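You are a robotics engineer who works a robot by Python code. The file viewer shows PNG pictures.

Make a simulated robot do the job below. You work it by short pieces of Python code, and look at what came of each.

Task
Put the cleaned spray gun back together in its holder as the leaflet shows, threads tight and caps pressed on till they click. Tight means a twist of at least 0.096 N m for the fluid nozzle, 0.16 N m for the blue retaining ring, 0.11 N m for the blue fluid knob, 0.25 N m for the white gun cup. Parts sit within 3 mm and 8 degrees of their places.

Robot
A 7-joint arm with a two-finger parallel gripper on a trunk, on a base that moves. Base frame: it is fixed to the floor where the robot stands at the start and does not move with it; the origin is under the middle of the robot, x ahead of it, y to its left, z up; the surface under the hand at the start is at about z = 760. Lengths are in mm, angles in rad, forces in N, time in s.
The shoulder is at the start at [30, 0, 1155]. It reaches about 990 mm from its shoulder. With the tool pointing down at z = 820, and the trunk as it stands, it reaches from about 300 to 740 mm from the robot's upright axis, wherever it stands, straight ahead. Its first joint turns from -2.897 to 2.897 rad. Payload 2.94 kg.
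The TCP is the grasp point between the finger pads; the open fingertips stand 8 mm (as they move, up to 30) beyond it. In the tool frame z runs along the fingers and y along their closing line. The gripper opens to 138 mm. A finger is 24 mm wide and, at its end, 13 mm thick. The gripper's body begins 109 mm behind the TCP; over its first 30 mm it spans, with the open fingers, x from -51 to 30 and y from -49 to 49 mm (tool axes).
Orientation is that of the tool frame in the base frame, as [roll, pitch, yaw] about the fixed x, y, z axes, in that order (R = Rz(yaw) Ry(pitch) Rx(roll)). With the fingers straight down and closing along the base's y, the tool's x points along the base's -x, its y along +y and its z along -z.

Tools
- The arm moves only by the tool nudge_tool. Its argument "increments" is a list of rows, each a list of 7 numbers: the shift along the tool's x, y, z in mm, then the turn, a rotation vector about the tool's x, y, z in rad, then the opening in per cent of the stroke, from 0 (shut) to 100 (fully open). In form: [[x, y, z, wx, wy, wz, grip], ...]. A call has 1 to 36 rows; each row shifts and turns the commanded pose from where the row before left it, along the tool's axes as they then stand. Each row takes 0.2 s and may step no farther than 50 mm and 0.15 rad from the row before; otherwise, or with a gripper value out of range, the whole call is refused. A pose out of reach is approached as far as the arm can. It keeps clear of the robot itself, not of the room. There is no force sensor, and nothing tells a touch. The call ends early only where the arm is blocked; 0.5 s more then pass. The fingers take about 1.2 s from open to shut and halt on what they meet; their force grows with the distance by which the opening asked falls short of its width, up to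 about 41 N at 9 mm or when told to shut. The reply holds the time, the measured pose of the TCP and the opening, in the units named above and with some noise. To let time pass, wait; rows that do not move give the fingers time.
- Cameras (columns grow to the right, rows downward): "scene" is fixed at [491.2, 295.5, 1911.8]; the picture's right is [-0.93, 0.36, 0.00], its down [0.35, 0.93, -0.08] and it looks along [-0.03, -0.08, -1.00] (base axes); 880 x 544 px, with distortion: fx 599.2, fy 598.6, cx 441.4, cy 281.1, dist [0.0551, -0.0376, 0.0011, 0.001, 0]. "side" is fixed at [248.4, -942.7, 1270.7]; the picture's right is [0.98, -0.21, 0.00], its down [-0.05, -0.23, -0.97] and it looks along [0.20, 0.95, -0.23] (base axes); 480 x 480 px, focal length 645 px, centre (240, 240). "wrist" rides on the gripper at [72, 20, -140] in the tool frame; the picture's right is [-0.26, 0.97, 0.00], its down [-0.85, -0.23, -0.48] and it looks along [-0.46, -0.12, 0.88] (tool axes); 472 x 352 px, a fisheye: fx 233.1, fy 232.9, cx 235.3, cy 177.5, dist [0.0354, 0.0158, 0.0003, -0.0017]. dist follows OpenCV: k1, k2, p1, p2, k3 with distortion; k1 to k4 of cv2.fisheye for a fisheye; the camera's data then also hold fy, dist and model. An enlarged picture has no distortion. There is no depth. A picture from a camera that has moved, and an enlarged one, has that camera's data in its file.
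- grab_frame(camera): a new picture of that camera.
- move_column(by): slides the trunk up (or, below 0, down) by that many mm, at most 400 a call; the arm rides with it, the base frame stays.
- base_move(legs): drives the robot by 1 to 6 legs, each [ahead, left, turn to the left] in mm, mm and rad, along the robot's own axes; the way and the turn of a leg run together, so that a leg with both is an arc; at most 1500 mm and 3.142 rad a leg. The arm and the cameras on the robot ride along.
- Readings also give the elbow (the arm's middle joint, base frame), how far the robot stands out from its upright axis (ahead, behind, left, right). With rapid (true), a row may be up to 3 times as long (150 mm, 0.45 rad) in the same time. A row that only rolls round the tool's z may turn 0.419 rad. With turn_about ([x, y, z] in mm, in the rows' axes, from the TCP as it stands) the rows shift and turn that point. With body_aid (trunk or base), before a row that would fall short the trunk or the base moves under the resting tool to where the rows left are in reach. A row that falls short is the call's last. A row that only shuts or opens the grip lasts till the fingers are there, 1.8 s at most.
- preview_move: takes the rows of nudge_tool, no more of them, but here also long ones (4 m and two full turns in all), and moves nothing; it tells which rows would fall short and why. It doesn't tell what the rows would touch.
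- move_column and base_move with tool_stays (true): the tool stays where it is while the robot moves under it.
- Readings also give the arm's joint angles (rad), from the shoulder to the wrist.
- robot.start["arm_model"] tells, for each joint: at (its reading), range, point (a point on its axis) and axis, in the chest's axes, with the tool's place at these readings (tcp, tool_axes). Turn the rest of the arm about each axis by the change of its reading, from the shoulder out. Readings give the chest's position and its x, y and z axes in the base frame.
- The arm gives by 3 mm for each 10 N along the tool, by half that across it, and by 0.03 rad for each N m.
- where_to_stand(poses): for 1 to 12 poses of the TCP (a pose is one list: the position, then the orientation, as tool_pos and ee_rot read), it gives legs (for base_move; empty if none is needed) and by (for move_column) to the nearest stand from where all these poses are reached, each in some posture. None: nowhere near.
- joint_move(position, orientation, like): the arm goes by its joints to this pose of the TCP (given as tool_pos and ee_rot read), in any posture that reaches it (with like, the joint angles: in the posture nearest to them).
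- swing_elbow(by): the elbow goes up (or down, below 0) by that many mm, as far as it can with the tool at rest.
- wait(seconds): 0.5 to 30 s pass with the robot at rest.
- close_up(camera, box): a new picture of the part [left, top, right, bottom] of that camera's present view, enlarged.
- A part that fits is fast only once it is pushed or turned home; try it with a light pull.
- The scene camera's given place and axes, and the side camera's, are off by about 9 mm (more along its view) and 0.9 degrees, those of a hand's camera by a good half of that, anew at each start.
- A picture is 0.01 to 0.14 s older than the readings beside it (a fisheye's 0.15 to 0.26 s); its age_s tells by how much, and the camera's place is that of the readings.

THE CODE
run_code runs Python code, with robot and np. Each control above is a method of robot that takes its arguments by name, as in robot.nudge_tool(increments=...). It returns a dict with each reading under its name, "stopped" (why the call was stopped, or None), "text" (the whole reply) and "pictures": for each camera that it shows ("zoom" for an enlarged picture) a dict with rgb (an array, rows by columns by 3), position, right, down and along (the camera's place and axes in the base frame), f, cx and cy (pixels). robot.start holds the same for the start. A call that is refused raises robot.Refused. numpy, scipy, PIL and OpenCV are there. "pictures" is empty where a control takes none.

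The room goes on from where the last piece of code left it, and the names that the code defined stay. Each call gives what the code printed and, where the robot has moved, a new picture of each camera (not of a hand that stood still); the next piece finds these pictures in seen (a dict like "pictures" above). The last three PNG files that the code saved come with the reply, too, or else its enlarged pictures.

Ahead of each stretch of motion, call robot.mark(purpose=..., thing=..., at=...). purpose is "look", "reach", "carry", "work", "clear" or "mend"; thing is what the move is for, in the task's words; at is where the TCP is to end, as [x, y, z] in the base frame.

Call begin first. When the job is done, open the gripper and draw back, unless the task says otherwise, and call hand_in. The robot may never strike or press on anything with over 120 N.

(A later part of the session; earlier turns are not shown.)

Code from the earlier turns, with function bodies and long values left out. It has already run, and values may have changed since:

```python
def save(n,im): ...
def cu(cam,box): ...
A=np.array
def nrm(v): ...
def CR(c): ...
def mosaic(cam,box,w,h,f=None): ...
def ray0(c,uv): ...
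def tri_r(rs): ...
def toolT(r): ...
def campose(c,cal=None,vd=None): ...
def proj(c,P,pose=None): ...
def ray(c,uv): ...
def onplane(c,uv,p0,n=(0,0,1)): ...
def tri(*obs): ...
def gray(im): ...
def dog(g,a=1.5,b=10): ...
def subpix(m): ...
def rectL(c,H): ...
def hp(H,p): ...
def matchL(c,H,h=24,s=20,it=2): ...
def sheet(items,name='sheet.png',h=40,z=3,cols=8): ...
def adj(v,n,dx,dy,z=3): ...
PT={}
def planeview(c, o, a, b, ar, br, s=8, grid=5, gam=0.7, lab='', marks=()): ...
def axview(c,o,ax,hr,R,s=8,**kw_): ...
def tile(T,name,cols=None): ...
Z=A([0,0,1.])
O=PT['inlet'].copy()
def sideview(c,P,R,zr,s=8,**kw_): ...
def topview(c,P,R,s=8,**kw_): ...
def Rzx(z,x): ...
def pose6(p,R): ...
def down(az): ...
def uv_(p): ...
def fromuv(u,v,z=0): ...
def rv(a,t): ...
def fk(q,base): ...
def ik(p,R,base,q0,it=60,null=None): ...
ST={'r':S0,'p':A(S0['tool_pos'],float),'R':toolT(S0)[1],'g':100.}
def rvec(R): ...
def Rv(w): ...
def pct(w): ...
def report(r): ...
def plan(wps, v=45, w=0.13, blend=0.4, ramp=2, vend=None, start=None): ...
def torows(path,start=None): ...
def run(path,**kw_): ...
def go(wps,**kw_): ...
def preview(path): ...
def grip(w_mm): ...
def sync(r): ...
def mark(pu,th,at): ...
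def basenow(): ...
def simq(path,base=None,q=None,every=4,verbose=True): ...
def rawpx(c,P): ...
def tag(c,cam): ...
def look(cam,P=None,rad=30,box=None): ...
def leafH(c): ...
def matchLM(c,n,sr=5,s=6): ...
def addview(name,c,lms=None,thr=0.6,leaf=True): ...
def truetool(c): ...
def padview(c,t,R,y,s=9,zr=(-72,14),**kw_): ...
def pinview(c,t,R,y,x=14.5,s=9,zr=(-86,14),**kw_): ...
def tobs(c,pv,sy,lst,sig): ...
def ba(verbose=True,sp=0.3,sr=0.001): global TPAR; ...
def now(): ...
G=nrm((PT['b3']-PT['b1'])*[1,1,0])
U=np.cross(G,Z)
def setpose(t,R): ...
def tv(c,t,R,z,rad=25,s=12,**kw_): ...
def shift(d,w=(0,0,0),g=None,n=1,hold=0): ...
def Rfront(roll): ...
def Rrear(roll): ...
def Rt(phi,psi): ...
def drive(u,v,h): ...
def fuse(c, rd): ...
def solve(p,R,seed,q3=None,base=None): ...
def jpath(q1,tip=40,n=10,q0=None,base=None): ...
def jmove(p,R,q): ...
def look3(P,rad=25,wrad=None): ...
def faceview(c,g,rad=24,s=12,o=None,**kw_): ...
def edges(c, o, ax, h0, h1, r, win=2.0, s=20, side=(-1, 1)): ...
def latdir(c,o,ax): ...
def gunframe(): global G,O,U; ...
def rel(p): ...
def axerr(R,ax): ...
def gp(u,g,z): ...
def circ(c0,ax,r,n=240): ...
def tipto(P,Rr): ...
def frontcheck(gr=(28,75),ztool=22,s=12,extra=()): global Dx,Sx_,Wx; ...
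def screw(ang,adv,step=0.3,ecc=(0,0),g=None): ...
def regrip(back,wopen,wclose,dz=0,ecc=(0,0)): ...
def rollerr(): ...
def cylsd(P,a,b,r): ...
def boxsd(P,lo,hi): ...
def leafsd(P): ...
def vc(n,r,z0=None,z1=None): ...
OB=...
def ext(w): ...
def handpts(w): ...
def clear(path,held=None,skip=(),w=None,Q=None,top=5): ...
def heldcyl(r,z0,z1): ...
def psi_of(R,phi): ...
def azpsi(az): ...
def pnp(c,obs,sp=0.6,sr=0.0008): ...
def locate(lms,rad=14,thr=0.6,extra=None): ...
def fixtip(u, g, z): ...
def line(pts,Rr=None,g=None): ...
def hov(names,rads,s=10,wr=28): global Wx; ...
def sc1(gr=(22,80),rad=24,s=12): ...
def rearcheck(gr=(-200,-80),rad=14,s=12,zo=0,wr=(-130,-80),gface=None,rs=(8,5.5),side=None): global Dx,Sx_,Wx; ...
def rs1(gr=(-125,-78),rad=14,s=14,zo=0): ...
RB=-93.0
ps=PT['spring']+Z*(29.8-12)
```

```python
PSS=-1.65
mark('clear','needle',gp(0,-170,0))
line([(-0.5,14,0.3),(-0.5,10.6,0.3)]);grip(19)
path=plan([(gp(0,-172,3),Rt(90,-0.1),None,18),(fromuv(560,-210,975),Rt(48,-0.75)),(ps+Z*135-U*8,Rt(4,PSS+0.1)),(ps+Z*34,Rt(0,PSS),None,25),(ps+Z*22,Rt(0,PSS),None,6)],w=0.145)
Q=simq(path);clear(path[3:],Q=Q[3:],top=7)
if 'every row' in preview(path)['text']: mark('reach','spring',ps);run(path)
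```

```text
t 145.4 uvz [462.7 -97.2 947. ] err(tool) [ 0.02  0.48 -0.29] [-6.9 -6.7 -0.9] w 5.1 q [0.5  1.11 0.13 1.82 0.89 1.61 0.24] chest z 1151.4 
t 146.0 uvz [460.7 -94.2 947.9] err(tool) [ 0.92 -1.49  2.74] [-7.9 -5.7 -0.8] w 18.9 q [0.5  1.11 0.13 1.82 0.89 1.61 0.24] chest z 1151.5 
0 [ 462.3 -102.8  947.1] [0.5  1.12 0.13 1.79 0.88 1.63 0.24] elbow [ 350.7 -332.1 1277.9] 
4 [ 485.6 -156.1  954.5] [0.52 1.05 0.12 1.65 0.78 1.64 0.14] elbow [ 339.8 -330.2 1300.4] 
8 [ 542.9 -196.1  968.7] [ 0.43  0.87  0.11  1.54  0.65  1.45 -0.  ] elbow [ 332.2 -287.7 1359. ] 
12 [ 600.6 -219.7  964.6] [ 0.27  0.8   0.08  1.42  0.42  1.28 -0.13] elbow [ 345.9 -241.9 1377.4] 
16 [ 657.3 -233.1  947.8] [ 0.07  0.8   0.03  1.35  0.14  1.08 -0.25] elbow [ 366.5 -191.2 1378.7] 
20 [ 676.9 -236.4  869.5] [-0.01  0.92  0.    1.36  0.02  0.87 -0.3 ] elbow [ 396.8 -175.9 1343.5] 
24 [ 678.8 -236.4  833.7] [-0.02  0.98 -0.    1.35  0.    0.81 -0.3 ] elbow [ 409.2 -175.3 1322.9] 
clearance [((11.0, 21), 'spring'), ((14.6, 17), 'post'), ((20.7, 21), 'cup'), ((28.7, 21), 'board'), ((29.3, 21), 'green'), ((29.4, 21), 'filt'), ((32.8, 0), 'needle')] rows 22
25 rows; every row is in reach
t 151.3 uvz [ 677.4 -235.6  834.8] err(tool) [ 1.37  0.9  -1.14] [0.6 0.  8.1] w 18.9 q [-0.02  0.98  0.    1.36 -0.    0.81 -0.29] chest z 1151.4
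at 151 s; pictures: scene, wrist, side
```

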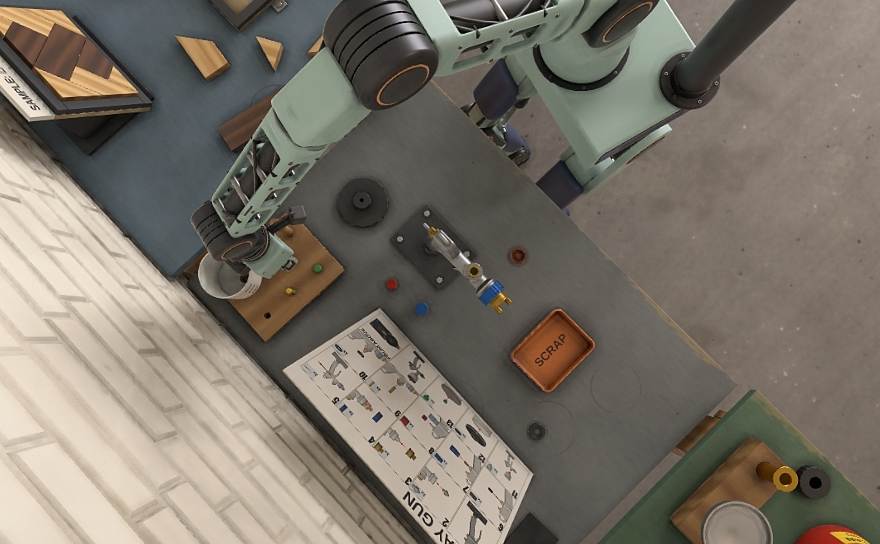

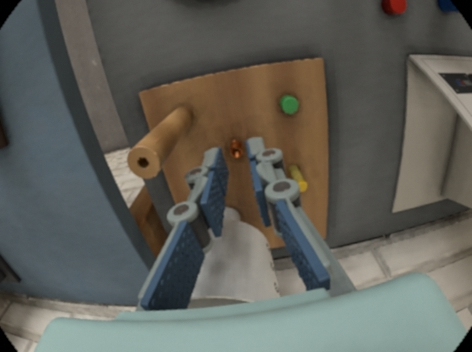

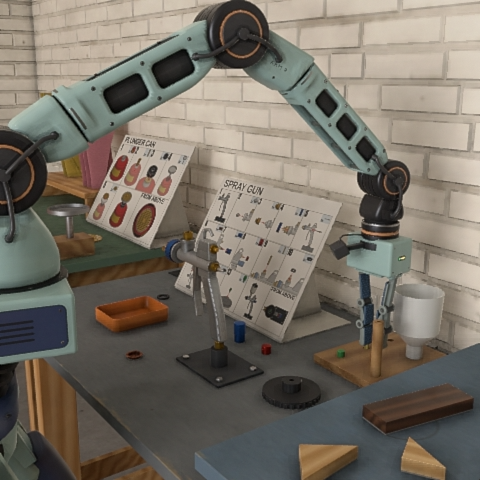

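```python
Wx,t,R=locate(['green','filt'],14,thr=0.5,extra=[PT['spring']])
zt=(PT['spring']-t)@R[:,2];print(zt)
Dx=look('side',A([gp(0,-120,0),gp(0,-85,0)]),18)
tile([tv(Wx,t,R,zt,18,s=12),rs1(),axview(Dx,O,G,(-125,-78),14,s=14)],'t.png')
```

```text
['green', 'filt']
vd [-0.25  0.58  0.04  0.02 -0.    0.08] res [0.5 1.4]
true-cmd [ 0.75  0.79 -1.62] [-0.4 -0.6  9.2]
41.41515218662258
at 151 s; pictures: t.png
```

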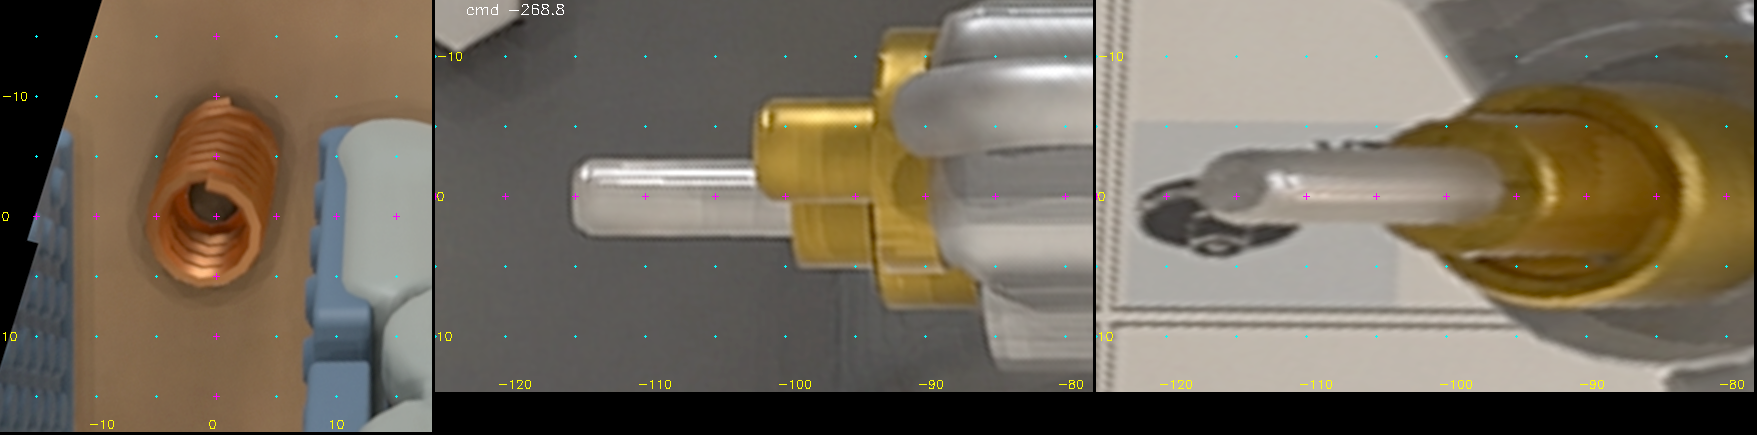

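```python
setpose(t,R)
ps=t+R@A([-1.4,-0.7,41.4])+Z*18.3
go([(ps,Rt(0,PSS),pct(15))],v=7)
grip(4)
Wa=fuse(look('wrist',PT['spring'],20),toolT(ST['r']))
t,R=Wa['tool']
tile([tv(Wa,t,R,18.3,20,s=14)],'t.png')
```

```text
t 152.8 uvz [ 680.4 -237.   810.6] err(tool) [-0.83 -0.82  1.58] [-0.6  0.  -0.9] w 16.2 q [-0.01  1.03  0.01  1.34 -0.01  0.78 -0.3 ] chest z 1151.4 
t 153.6 uvz [ 680.4 -237.   810.6] err(tool) [-0.83 -0.82  1.58] [ 1.6 -1.  -9.9] w 10.0 q [-0.01  1.03  0.01  1.34 -0.01  0.78 -0.3 ] chest z 1151.4
at 154 s; pictures: scene, wrist, side, t.png
```

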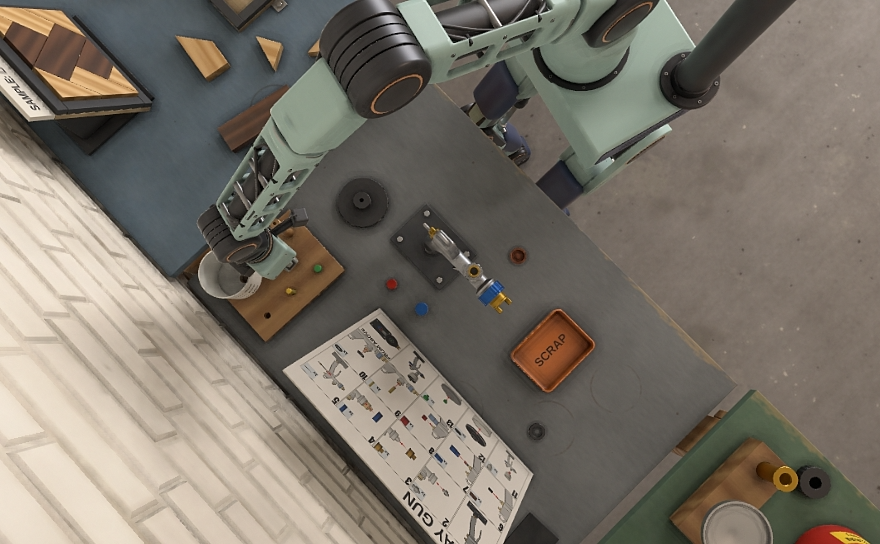

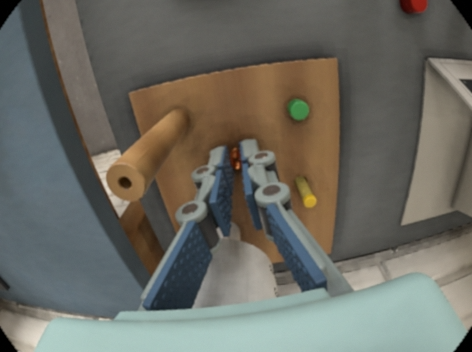

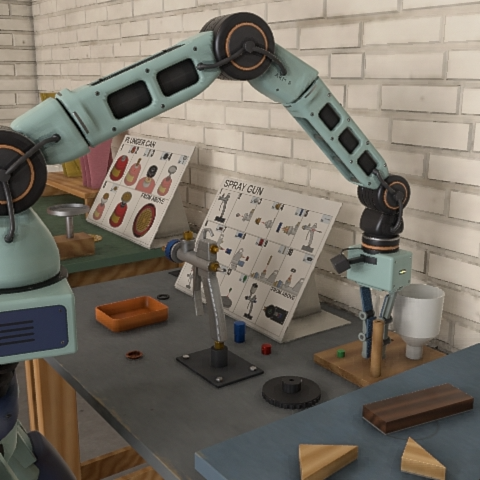

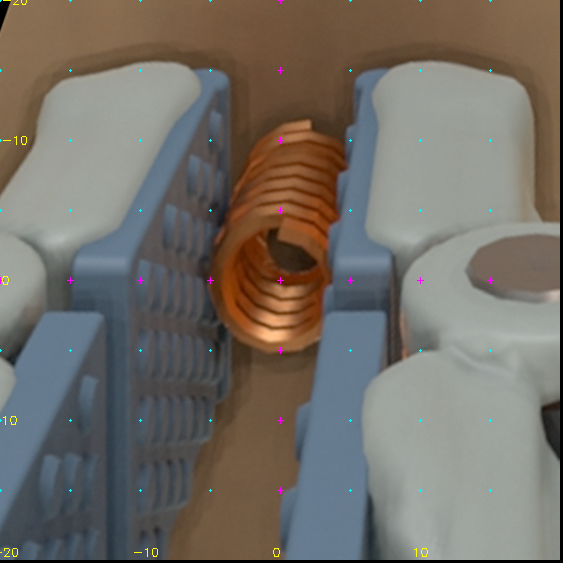

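```python
setpose(t,R);TIP=A([0,0,36.]);del OB['spring'];held=heldcyl(4.5,18,36)
RR=Rt(90,-np.pi/2)
path=plan([(ST['p']+Z*125-U*6+G*4,Rt(0,PSS),None,35),(fromuv(560,-200,970),Rt(48,-1.6)),(gp(8,-185,2),Rt(87,-1.57)),(tipto(gp(0,-132,-0.7),RR),RR,None,15),(tipto(gp(0,-120.5,-0.7),RR),RR,None,5)],w=0.145)
Q=simq(path);clear(path[1:],held=held,w=10,Q=Q[1:],top=7,skip=('board',))
if 'every row' in preview(path)['text']: mark('carry','spring',tipto(gp(0,-99.6,0),RR));run(path)
```

```text
0 [ 679.  -237.2  822.5] [-0.01  1.    0.01  1.35 -0.01  0.79 -0.3 ] elbow [ 412.2 -178.4 1315.9] 
4 [ 663.2 -230.6  932. ] [ 0.05  0.79  0.05  1.4   0.05  0.97 -0.35] elbow [ 367.6 -183.7 1380. ] 
8 [ 590.  -208.8  960.9] [ 0.43  0.78  0.28  1.54  0.39  1.17 -0.7 ] elbow [ 319.6 -271.1 1385. ] 
12 [ 514.6 -175.9  958.4] [ 0.7   0.98  0.39  1.64  0.58  1.4  -0.96] elbow [ 295.7 -353.9 1325.6] 
16 [ 462.8 -133.9  944.5] [ 0.79  1.21  0.43  1.72  0.63  1.52 -1.11] elbow [ 288.4 -397.4 1249.9] 
19 [ 462.7 -124.   944.5] [ 0.79  1.21  0.43  1.74  0.64  1.49 -1.12] elbow [ 290.3 -395.8 1250.9] 
clearance [((5.0, 18), 'needle'), ((17.6, 0), 'post'), ((21.7, 0), 'cup'), ((28.5, 18), 'barrel'), ((30.1, 18), 'stud'), ((33.5, 18), 'head'), ((34.0, 0), 'filt')] rows 19
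20 rows; every row is in reach
t 157.9 uvz [ 463.8 -123.   944.1] err(tool) [-1.08 -0.38  0.99] [ 8.2 -2.9  0. ] w 10.0 q [ 0.79  1.2   0.44  1.75  0.64  1.48 -1.12] chest z 1151.4
at 158 s; pictures: scene, wrist, side
```

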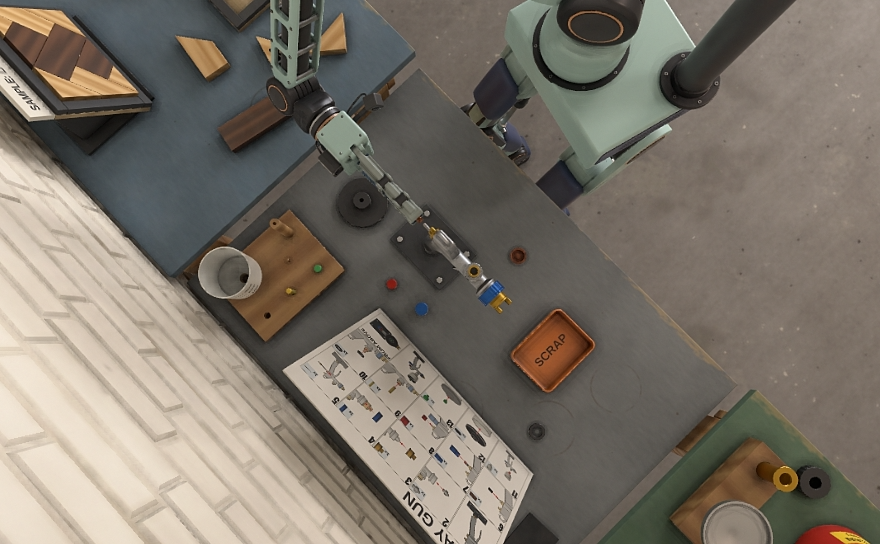

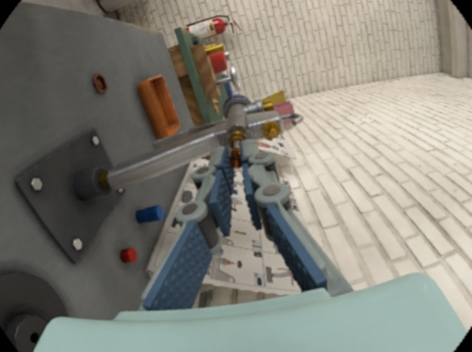

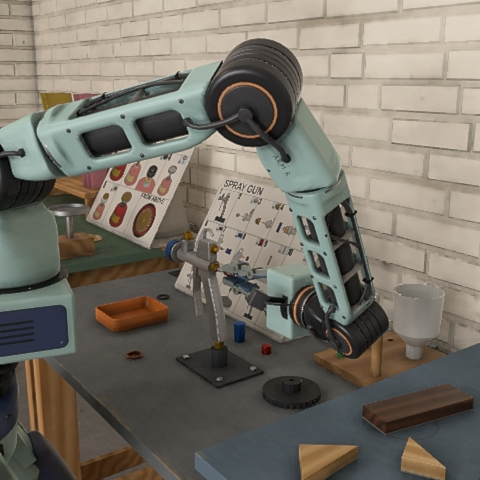

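```python
rearcheck((-142,-100),rad=12,s=16,wr=(-135,-105),gface=-115.2,rs=(2.65,));
```

```text
tip by readings [   0.85 -118.94   -1.64] cmd [  -0.  -120.5   -0.7] [ 3.6 -7.2] lat [(0.99, -0.1), (0.48, 0.88)]
at 158 s; pictures: t.png
```

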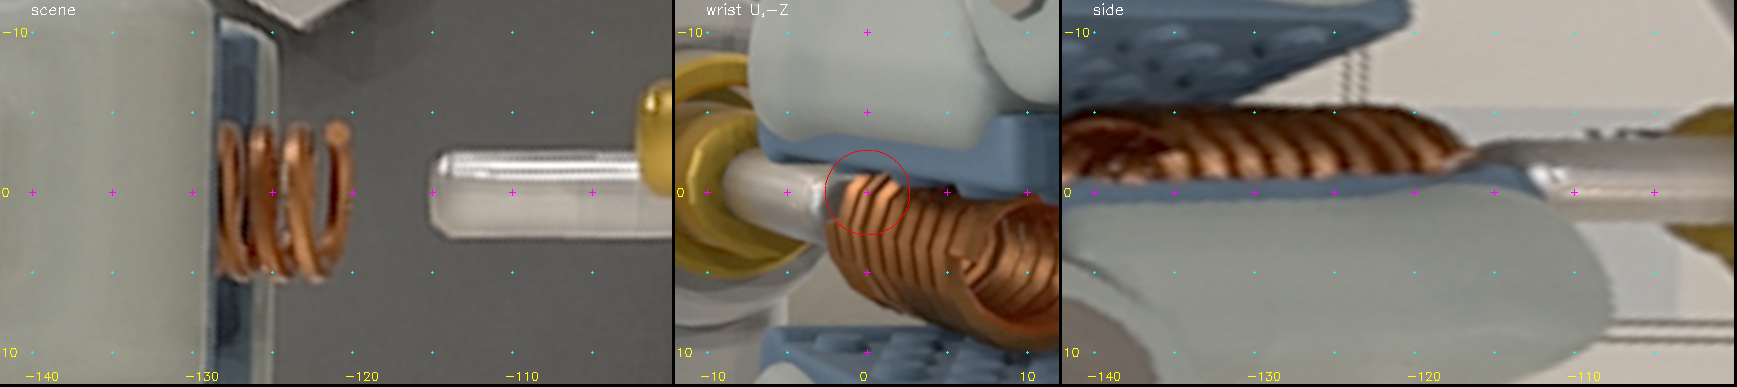

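```python
fixtip(0.5,-120.2,-0.7)
line([(0.2,-118.5,-0.7),(0.05,-116,-0.65),(0.05,-113,-0.6),(0.05,-109.5,-0.6),(0.05,-106,-0.6),(0.05,-103,-0.6),(0.05,-100.5,-0.6),(0.05,-98.6,-0.6)])
rearcheck((-125,-85),rad=12,s=16,wr=(-120,-95),gface=-99.6,rs=(4.8,));
```

```text
t 159.9 uvz [ 462.1 -100.2  944.8] err(tool) [0.61 0.22 1.88] [ 8.2 -2.9  0. ] w 10.0 q [ 0.78  1.2   0.46  1.8   0.66  1.43 -1.13] chest z 1151.4 
tip by readings [ -0.53 -97.73  -1.05] cmd [  0.05 -98.6   -0.6 ] [ 3.8 -7.4] lat [(0.99, -0.1), (0.48, 0.88)]
at 160 s; pictures: scene, wrist, side, t.png
```

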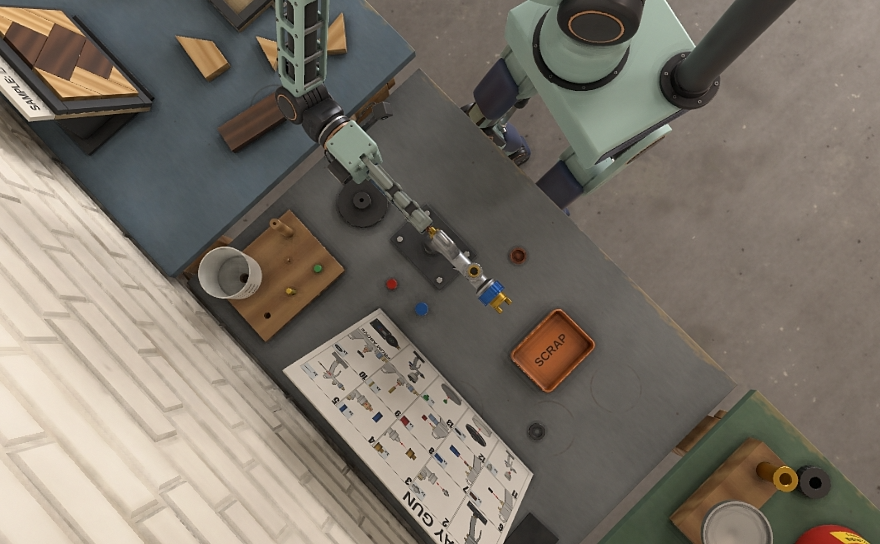

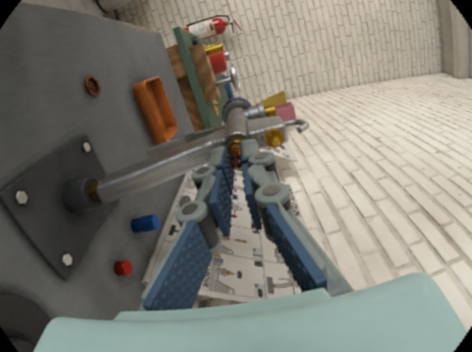

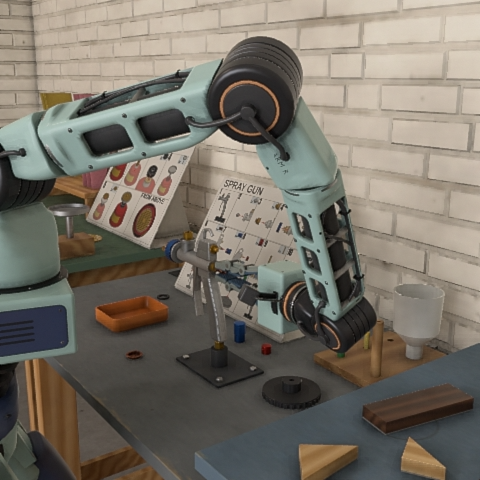

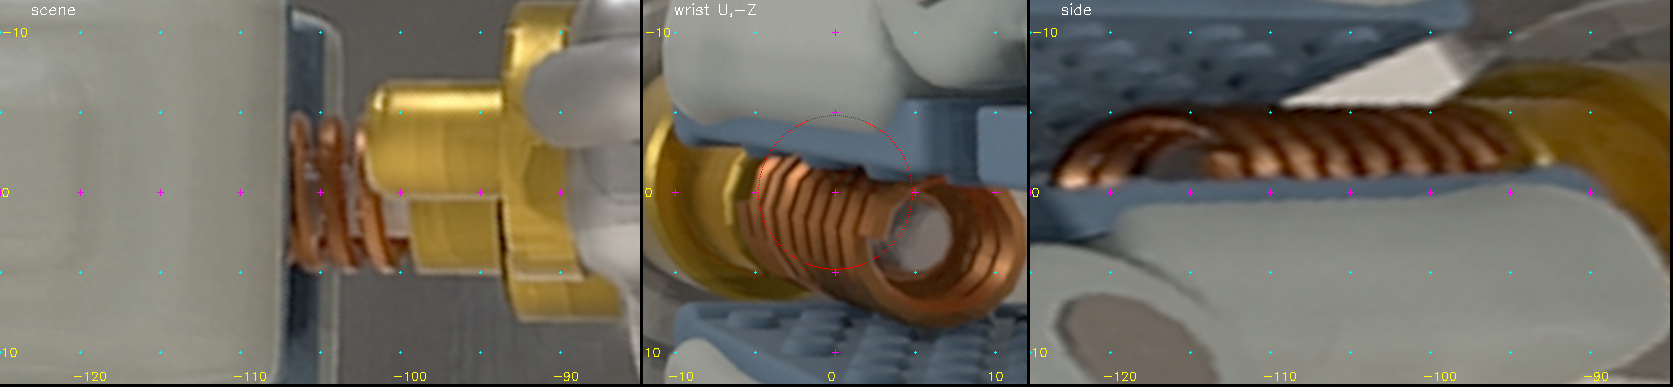

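```python
mark('work','spring',tipto(gp(0,-99.5,0),RR))
line([(0.05,-96.8,-0.6)]);a=rs1((-125,-85),12,16)
tile([a],'t.png')
OB['needle']=lambda P:cylsd(P,gp(0,-118.5,0),gp(0,-92,0),5)
pk=PT['knob']+Z*(29.8-19)
for psi in np.arange(-4.5,0.1,0.4):
    print('%.1f'%psi,end=' ');clear(plan([(pk,Rt(0,psi))],start=(pk+Z*150,Rt(0,psi),pct(36)),v=10),skip=('knob','table'),top=3)
```

```text
t 160.3 uvz [ 462.1 -100.2  944.8] err(tool) [0.61 0.22 0.08] [ 8.2 -2.9  0. ] w 10.0 q [ 0.78  1.2   0.46  1.8   0.66  1.43 -1.13] chest z 1151.4 
-4.5 clearance [((21.4, 14), 'handle'), ((25.1, 15), 'barrel'), ((27.0, 8), 'head')] rows 17
-4.1 clearance [((15.4, 15), 'barrel'), ((16.4, 14), 'trigger'), ((17.3, 16), 'head')] rows 17
-3.7 clearance [((14.9, 16), 'plate'), ((16.6, 10), 'inlet'), ((16.7, 15), 'barrel')] rows 17
-3.3 clearance [((16.8, 16), 'plate'), ((21.5, 15), 'front'), ((26.8, 16), 'leaflet')] rows 17
-2.9 clearance [((14.7, 16), 'plate'), ((26.3, 16), 'leaflet'), ((28.1, 16), 'handle')] rows 17
-2.5 clearance [((-5.1, 14), 'barrel'), ((-3.1, 16), 'head'), ((-2.2, 16), 'handle')] rows 17
-2.1 clearance [((-7.6, 14), 'barrel'), ((-2.0, 16), 'head'), ((-0.8, 16), 'handle')] rows 17
-1.7 clearance [((-11.6, 12), 'inlet'), ((-10.7, 14), 'barrel'), ((-6.3, 16), 'inlettop')] rows 17
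-1.3 clearance [((-8.5, 13), 'inlet'), ((-7.0, 14), 'barrel'), ((-5.3, 14), 'front')] rows 17
-0.9 clearance [((1.6, 14), 'front'), ((13.6, 14), 'aircap'), ((13.6, 14), 'barrel')] rows 17
-0.5 clearance [((14.7, 16), 'plate'), ((26.3, 16), 'leaflet'), ((26.9, 15), 'barrel')] rows 17
-0.1 clearance [((16.8, 16), 'plate'), ((27.2, 16), 'leaflet'), ((31.7, 10), 'inlet')] rows 17
at 160 s; pictures: scene, wrist, side, t.png
```

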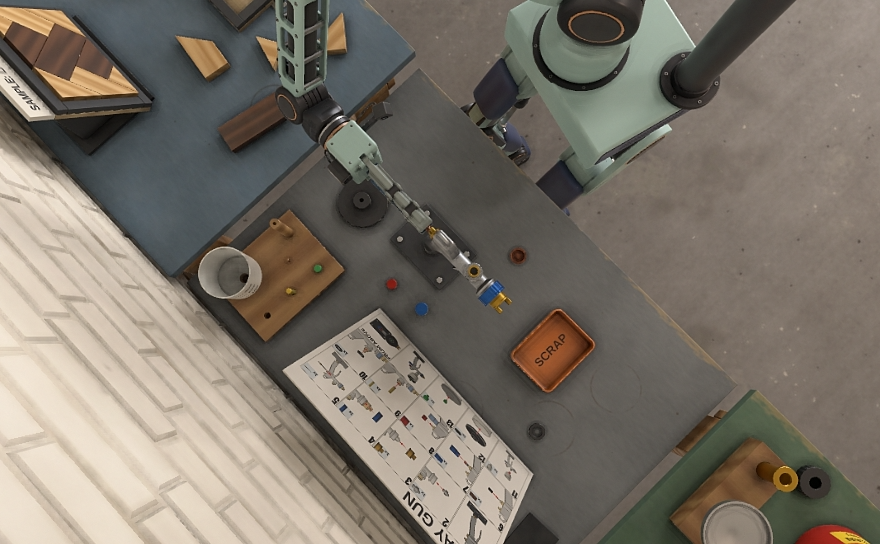

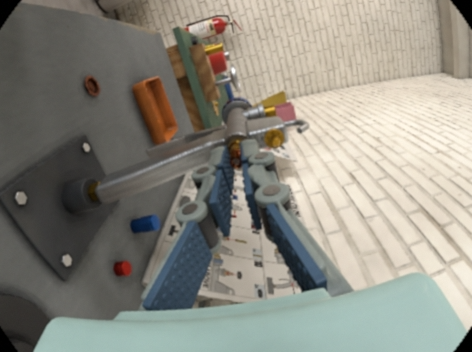

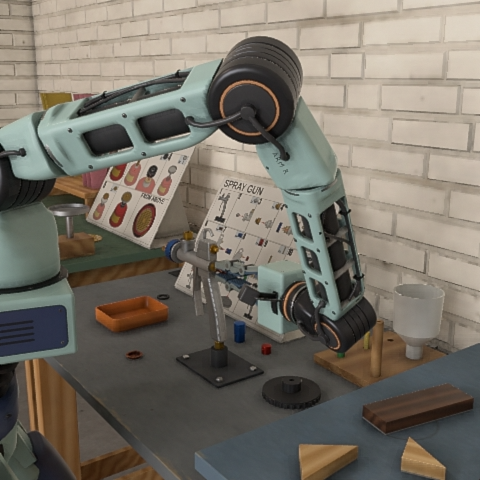

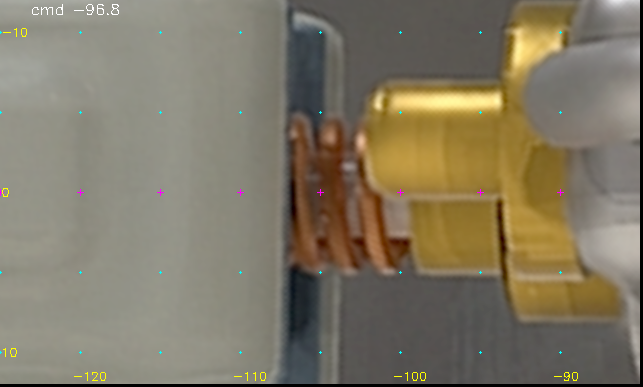

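```python
PSK=-3.15
st=(tipto(gp(0.05,-99,-0.6),RR),RR,pct(20))
path=plan([(gp(0,-180,0),Rt(90,-1.7),None,18),(fromuv(560,-125,950),Rt(50,-2.6),pct(32)),(pk+Z*85-G*18+U*3,Rt(6,PSK),pct(38)),(pk+Z*40,Rt(0,PSK),None,20),(pk+Z*28,Rt(0,PSK),None,6)],w=0.145,start=st)
Q=simq(path);clear(path[3:],Q=Q[3:],top=7)
if 'every row' in preview(path)['text']:
    mark('clear','spring',gp(0,-180,0));run([(st[0],RR,ST['g'])]);grip(20);mark('reach','blue fluid knob',pk);run(path)
```

```text
0 [ 462.7 -108.3  944.7] [ 0.78  1.21  0.46  1.78  0.65  1.45 -1.14] elbow [ 291.5 -395.1 1251.4] 
4 [ 479.6 -143.6  946. ] [ 0.8   1.17  0.49  1.66  0.55  1.48 -1.28] elbow [ 287.  -393.9 1262.6] 
8 [ 527.8 -132.5  948.4] [ 0.72  1.01  0.59  1.66  0.42  1.26 -1.5 ] elbow [ 297.8 -357.1 1318.8] 
12 [ 558.8 -100.3  937.5] [ 0.57  0.83  0.63  1.77  0.27  0.95 -1.63] elbow [ 308.  -298.6 1374.5] 
16 [563.1 -35.7 906. ] [ 0.14  0.67  0.48  1.88 -0.04  0.69 -1.42] elbow [ 333.8 -182.4 1415.1] 
20 [561.1   4.4 851.1] [-0.27  0.73  0.25  1.87 -0.29  0.58 -1.11] elbow [ 362.2  -89.3 1398.2] 
23 [560.9   5.6 837.5] [-0.29  0.76  0.23  1.87 -0.31  0.55 -1.09] elbow [ 369.1  -84.3 1390.2] 
clearance [((11.6, 20), 'knob'), ((23.9, 3), 'needle'), ((26.8, 20), 'front'), ((34.5, 18), 'inlet'), ((35.3, 20), 'handle'), ((35.8, 20), 'barrel'), ((38.3, 20), 'head')] rows 21
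24 rows; every row is in reach
t 160.8 uvz [ 462.5 -101.4  943.6] err(tool) [ 0.23 -0.98  1.14] [ 8.2 -2.9  0. ] w 10.0 q [ 0.78  1.2   0.46  1.8   0.66  1.43 -1.13] chest z 1151.4 
t 161.6 uvz [ 462.6 -101.5  943.5] err(tool) [ 0.18 -1.08  1.01] [ 2.2 -4.9  6. ] w 20.3 q [ 0.78  1.2   0.45  1.8   0.66  1.44 -1.13] chest z 1151.4 
t 166.7 uvz [561.4   5.4 837.8] err(tool) [ 0.21 -0.55 -0.26] [ 0.6 -3.   2.1] w 37.7 q [-0.28  0.76  0.24  1.87 -0.32  0.55 -1.08] chest z 1151.4
at 167 s; pictures: scene, wrist, side
```

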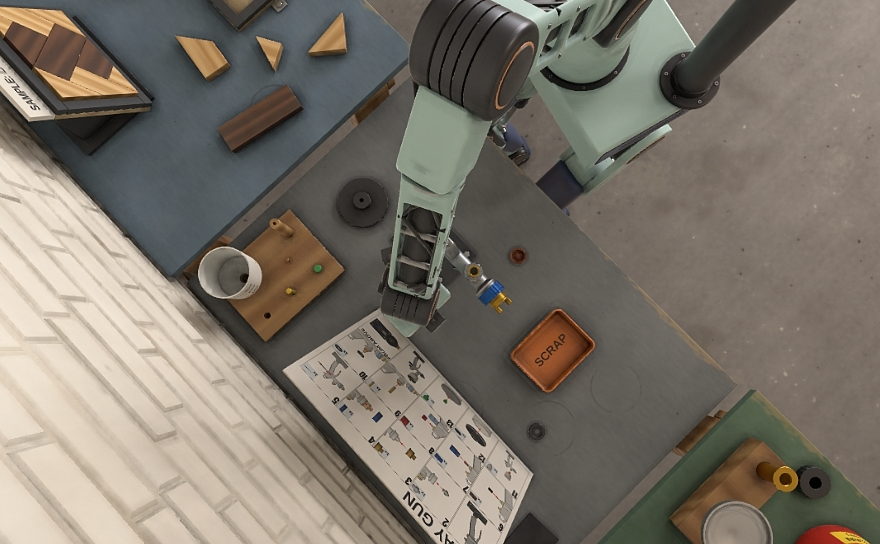

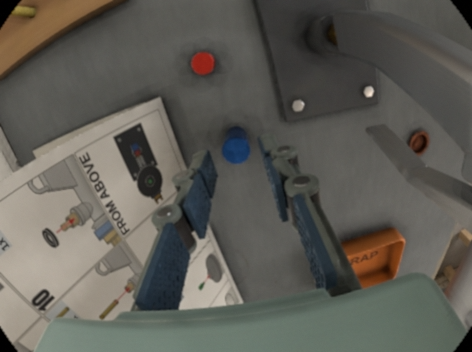

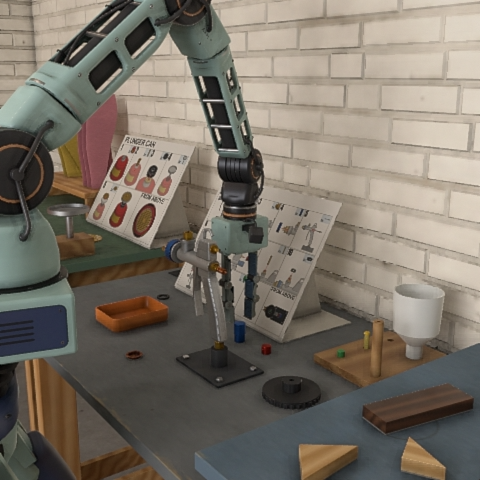

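```python
Wx,t,R=locate(['red','knob','b2','b4'],16,thr=0.5)
zt=(PT['knob']-t)@R[:,2];print(zt)
Dx=look('side',A([gp(0,-120,0),gp(0,-85,0)]),18)
tile([tv(Wx,t,R,zt,20,s=12),rs1(),axview(Dx,O,G,(-130,-83),14,s=14)],'t.png')
```

```text
['b4']
vd [-0.82  0.28  0.24  0.02  0.1  -0.07] res [1.]
true-cmd [-0.56  0.63 -0.52] [-0.8 -2.9  2.8]
39.31353047659247
at 167 s; pictures: t.png
```

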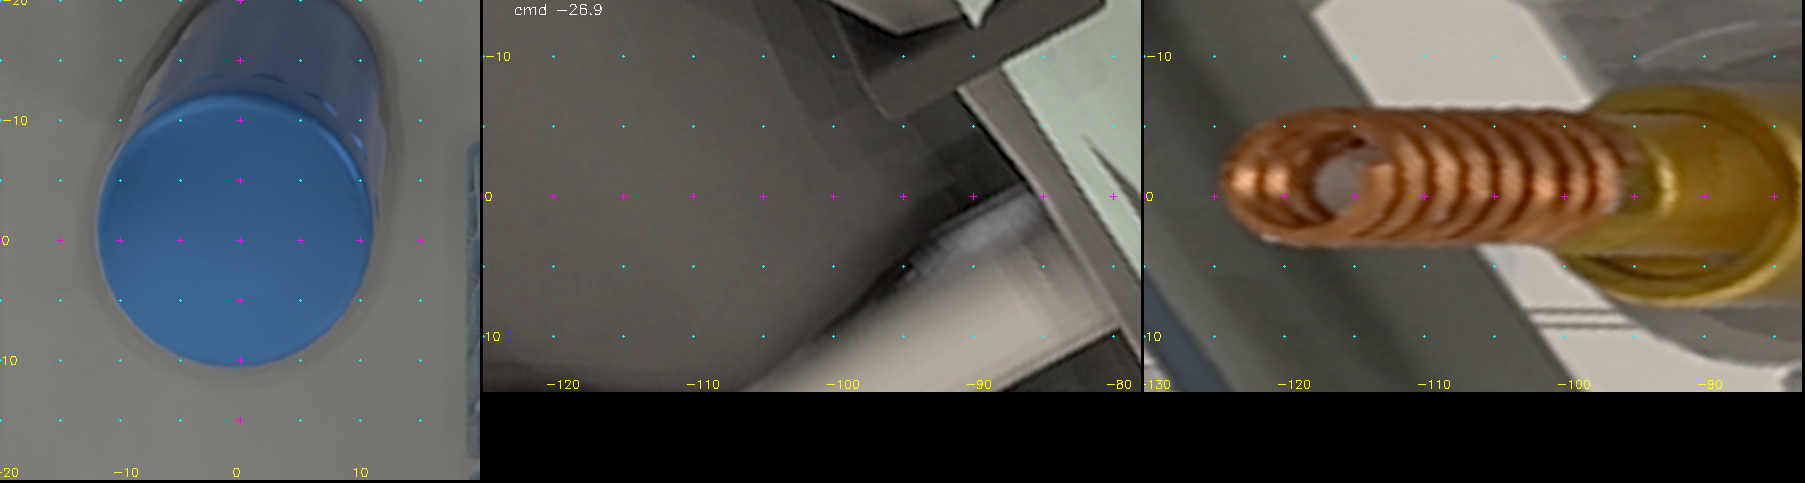

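```python
setpose(t,R)
pk=t+R@A([0.7,-0.4,39.3])+Z*11.3
go([(pk,Rt(0,PSK),pct(32))],v=8)
grip(0)
Wa=fuse(look('wrist',PT['knob'],22),toolT(ST['r']));t,R=Wa['tool'];zt=(PT['knob']-t)@R[:,2];print(zt)
tile([tv(Wa,t,R,zt,20,s=12)],'t.png')
setpose(t,R);TIP=A([0,0,zt+38]);del OB['knob'];held=heldcyl(12,zt,zt+38)
RR=Rt(90,-3.8)
path=plan([(ST['p']+Z*70-G*10+U*3,Rt(4,PSK),None,25),(fromuv(560,-125,935),Rt(50,-3.4)),(gp(14,-205,0),Rt(86,-3.75)),(tipto(gp(0,-135,-0.3),RR),RR,None,15),(tipto(gp(0,-124,-0.3),RR),RR,None,5)],w=0.145)
Q=simq(path);clear(path[1:],held=held,w=24,Q=Q[1:],top=7,skip=('table',));preview(path+[(tipto(gp(0,-88,0),RR),Rt(90,-3.8+a),0) for a in np.linspace(0,6.3,7)]);
```

```text
t 168.2 uvz [562.    5.  809.2] err(tool) [ 0.52 -1.32  0.86] [6.6 4.  3.1] w 33.0 q [-0.3   0.82  0.22  1.86 -0.34  0.5  -1.06] chest z 1151.4 
t 169.0 uvz [561.9   5.1 809.3] err(tool) [ 0.48 -1.23  0.76] [6.6 4.  3.1] w 23.3 q [-0.31  0.82  0.22  1.86 -0.34  0.5  -1.06] chest z 1151.4 
10.59202438242532
0 [563.    4.2 817.3] [-0.29  0.8   0.23  1.86 -0.33  0.51 -1.07] elbow [ 379.9  -84.4 1377.4] 
4 [564.7 -26.5 889.4] [ 0.11  0.68  0.5   1.92 -0.17  0.58 -1.44] elbow [ 338.9 -176.4 1412.1] 
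8 [ 558.3 -105.4  925.6] [ 0.79  0.97  0.88  1.81  0.03  0.85 -2.14] elbow [ 280.5 -358.  1335.9] 
12 [ 509.  -154.1  941.2] [ 1.1   1.34  0.99  1.69  0.07  1.2  -2.58] elbow [ 208.1 -444.4 1215.7] 
16 [ 463.2 -150.3  944.9] [ 1.21  1.56  1.    1.68  0.07  1.36 -2.81] elbow [ 170.1 -460.  1136.2] 
19 [ 462.7 -140.1  944.9] [ 1.21  1.56  1.    1.7   0.07  1.34 -2.81] elbow [ 170.8 -459.8 1135.1] 
clearance [((8.7, 18), 'needle'), ((21.0, 13), 'blue'), ((30.0, 0), 'front'), ((31.3, 18), 'stud'), ((32.0, 18), 'barrel'), ((35.4, 0), 'handle'), ((36.9, 0), 'inlet')] rows 19
27 rows; every row is in reach
at 169 s; pictures: scene, wrist, side, t.png
```

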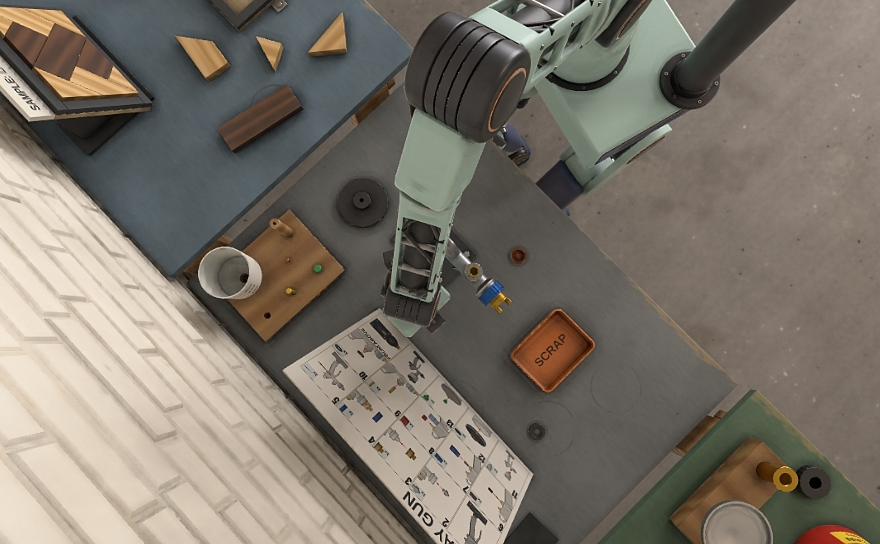

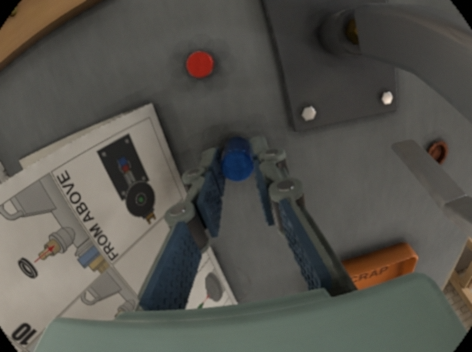

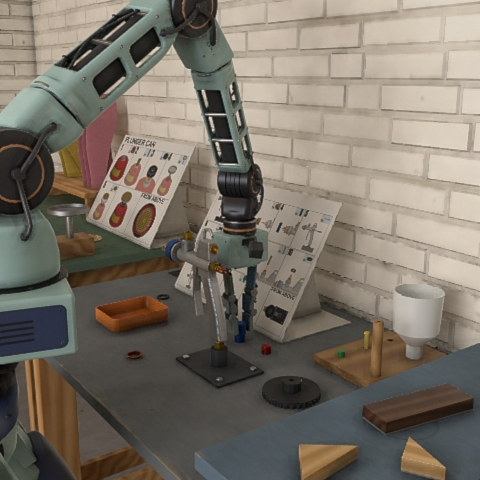

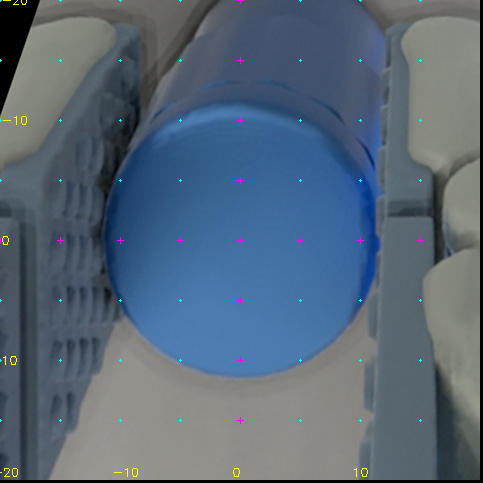

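```python
mark('carry','blue fluid knob',tipto(gp(0,-89,0),RR));run(path)
```

```text
t 173.3 uvz [ 462.5 -139.7  946.3] err(tool) [-1.24 -0.72  0.43] [1.2 0.3 3.6] w 23.3 q [ 1.25  1.62  1.07  1.71 -0.01  1.34 -2.73] chest z 1150.7
at 173 s; pictures: scene, wrist, side
```

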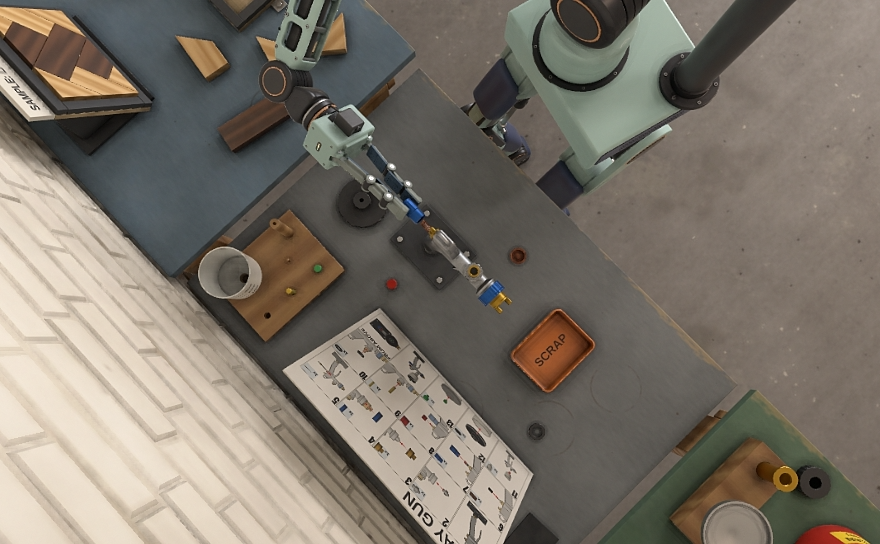

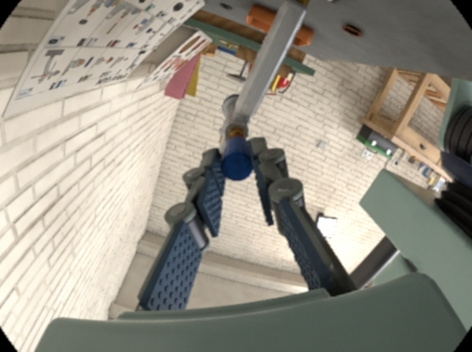

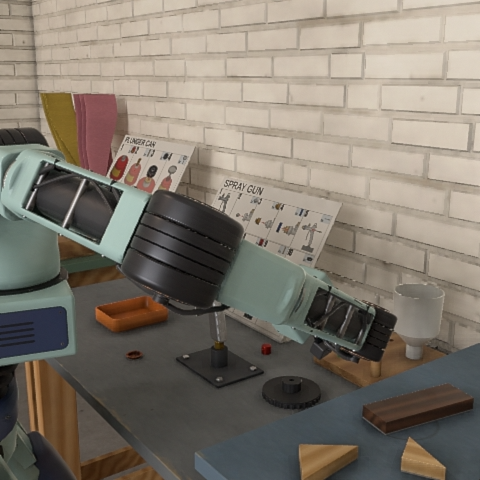

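```python
rearcheck((-150,-82),rad=16,s=10,wr=(-135,-85),gface=RB,rs=(7.8,));
```

```text
tip by readings [  -0.06 -123.41    1.23] cmd [  -0.  -124.    -0.3] [-0.3 -0. ] lat [(0.99, -0.1), (0.48, 0.88)]
at 173 s; pictures: t.png
```

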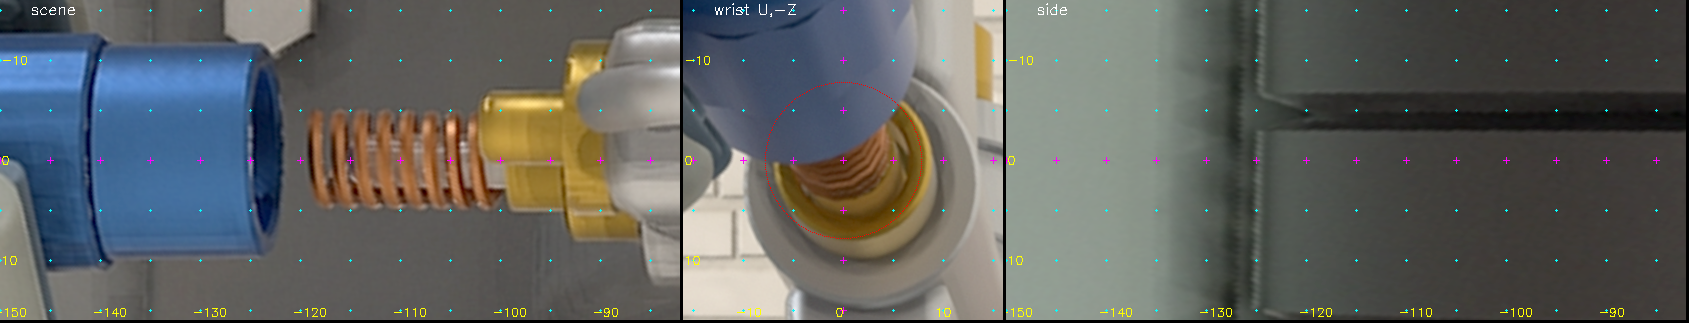

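```python
fixtip(-1.0,-123.6,1.2)
line([(-0.4,-121.5,0.5),(0,-118,0),(0,-113,0),(0,-107,0),(0,-102,0),(0,-98,0),(0,-96,0)])
rearcheck((-118,-80),rad=16,s=15,wr=(-110,-82),gface=-85.6,rs=(7.8,12.5));
```

```text
t 175.1 uvz [ 463.  -112.1  945.1] err(tool) [ 0.26 -0.2  -0.04] [-0.   0.9  3.6] w 23.3 q [ 1.24  1.63  1.07  1.77 -0.01  1.26 -2.73] chest z 1150.7 
tip by readings [  0.39 -97.14   0.03] cmd [ -0. -96.   0.] [-0.3 -1.1] lat [(0.99, -0.1), (0.48, 0.88)]
at 175 s; pictures: scene, wrist, side, t.png
```

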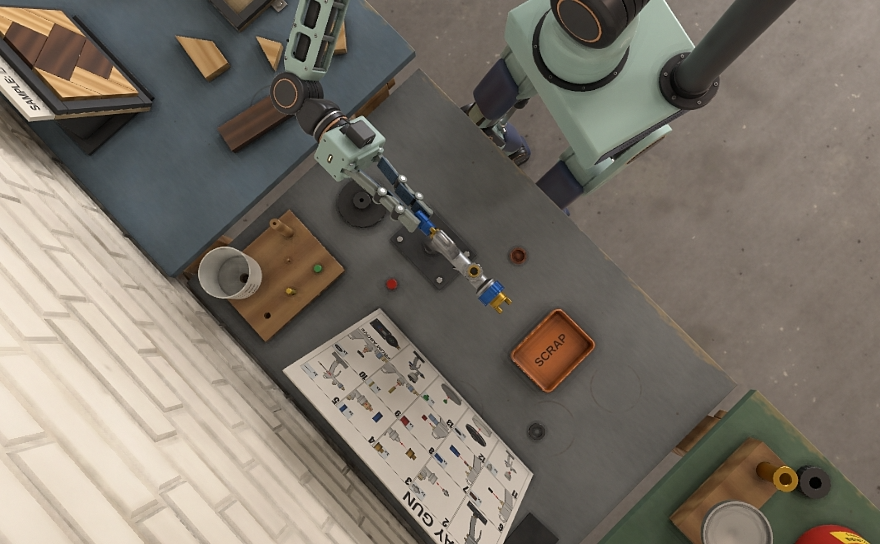

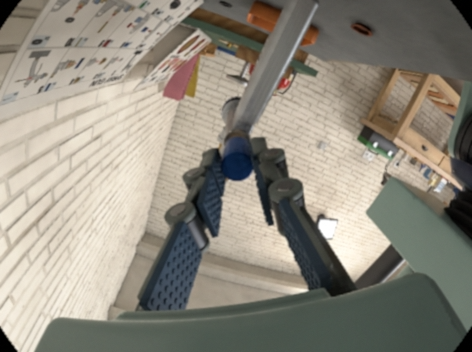

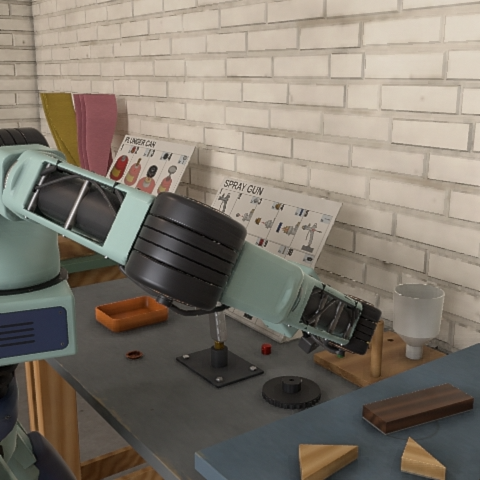

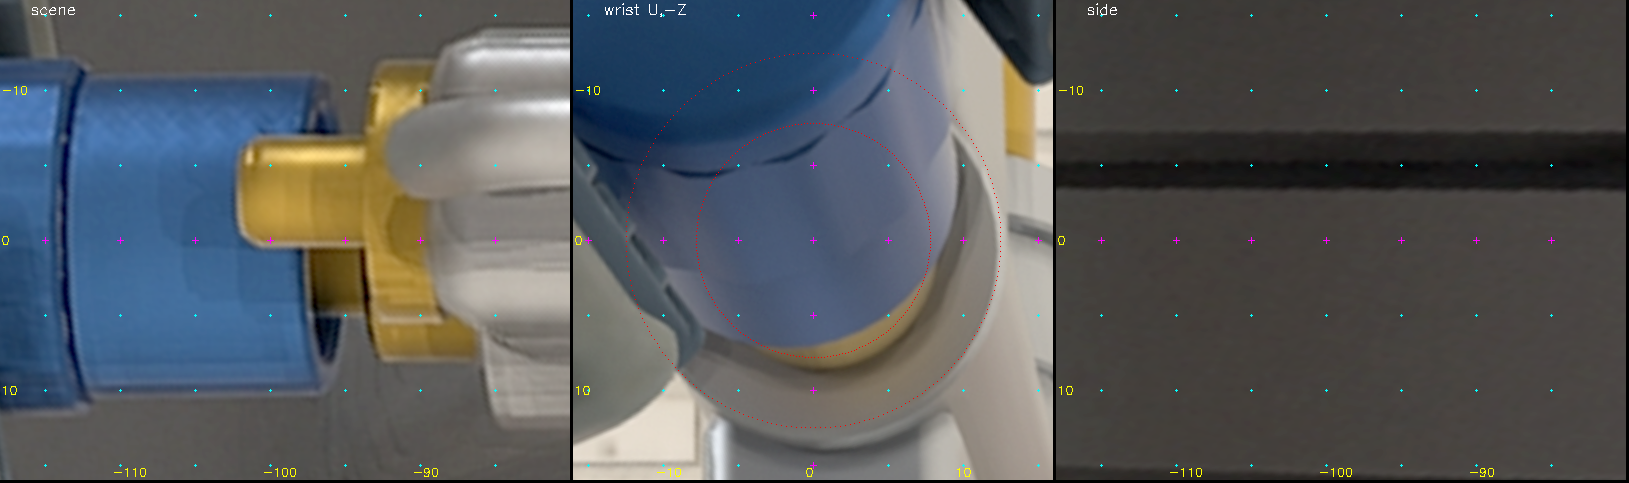

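```python
fixtip(-0.2,-96.0,1.0)
line([(-0.05,-95,0.3),(0,-93.5,0),(0,-91.5,0),(0,-89.5,0),(0,-88,0)])
rearcheck((-118,-80),rad=16,s=15,wr=(-110,-82),gface=-85.6,rs=(7.8,12.5));
```

```text
t 176.3 uvz [ 462.9 -107.1  943.8] err(tool) [ 1.22  0.69 -2.98] [-0.4 -0.9  1.6] w 23.3 q [ 1.23  1.64  1.07  1.78 -0.01  1.24 -2.73] chest z 1150.1 
tip by readings [  0.31 -91.09  -0.18] cmd [  0. -88.   0.] [-1.7  0.8] lat [(0.99, -0.1), (0.48, 0.88)]
at 176 s; pictures: scene, wrist, side, t.png
```

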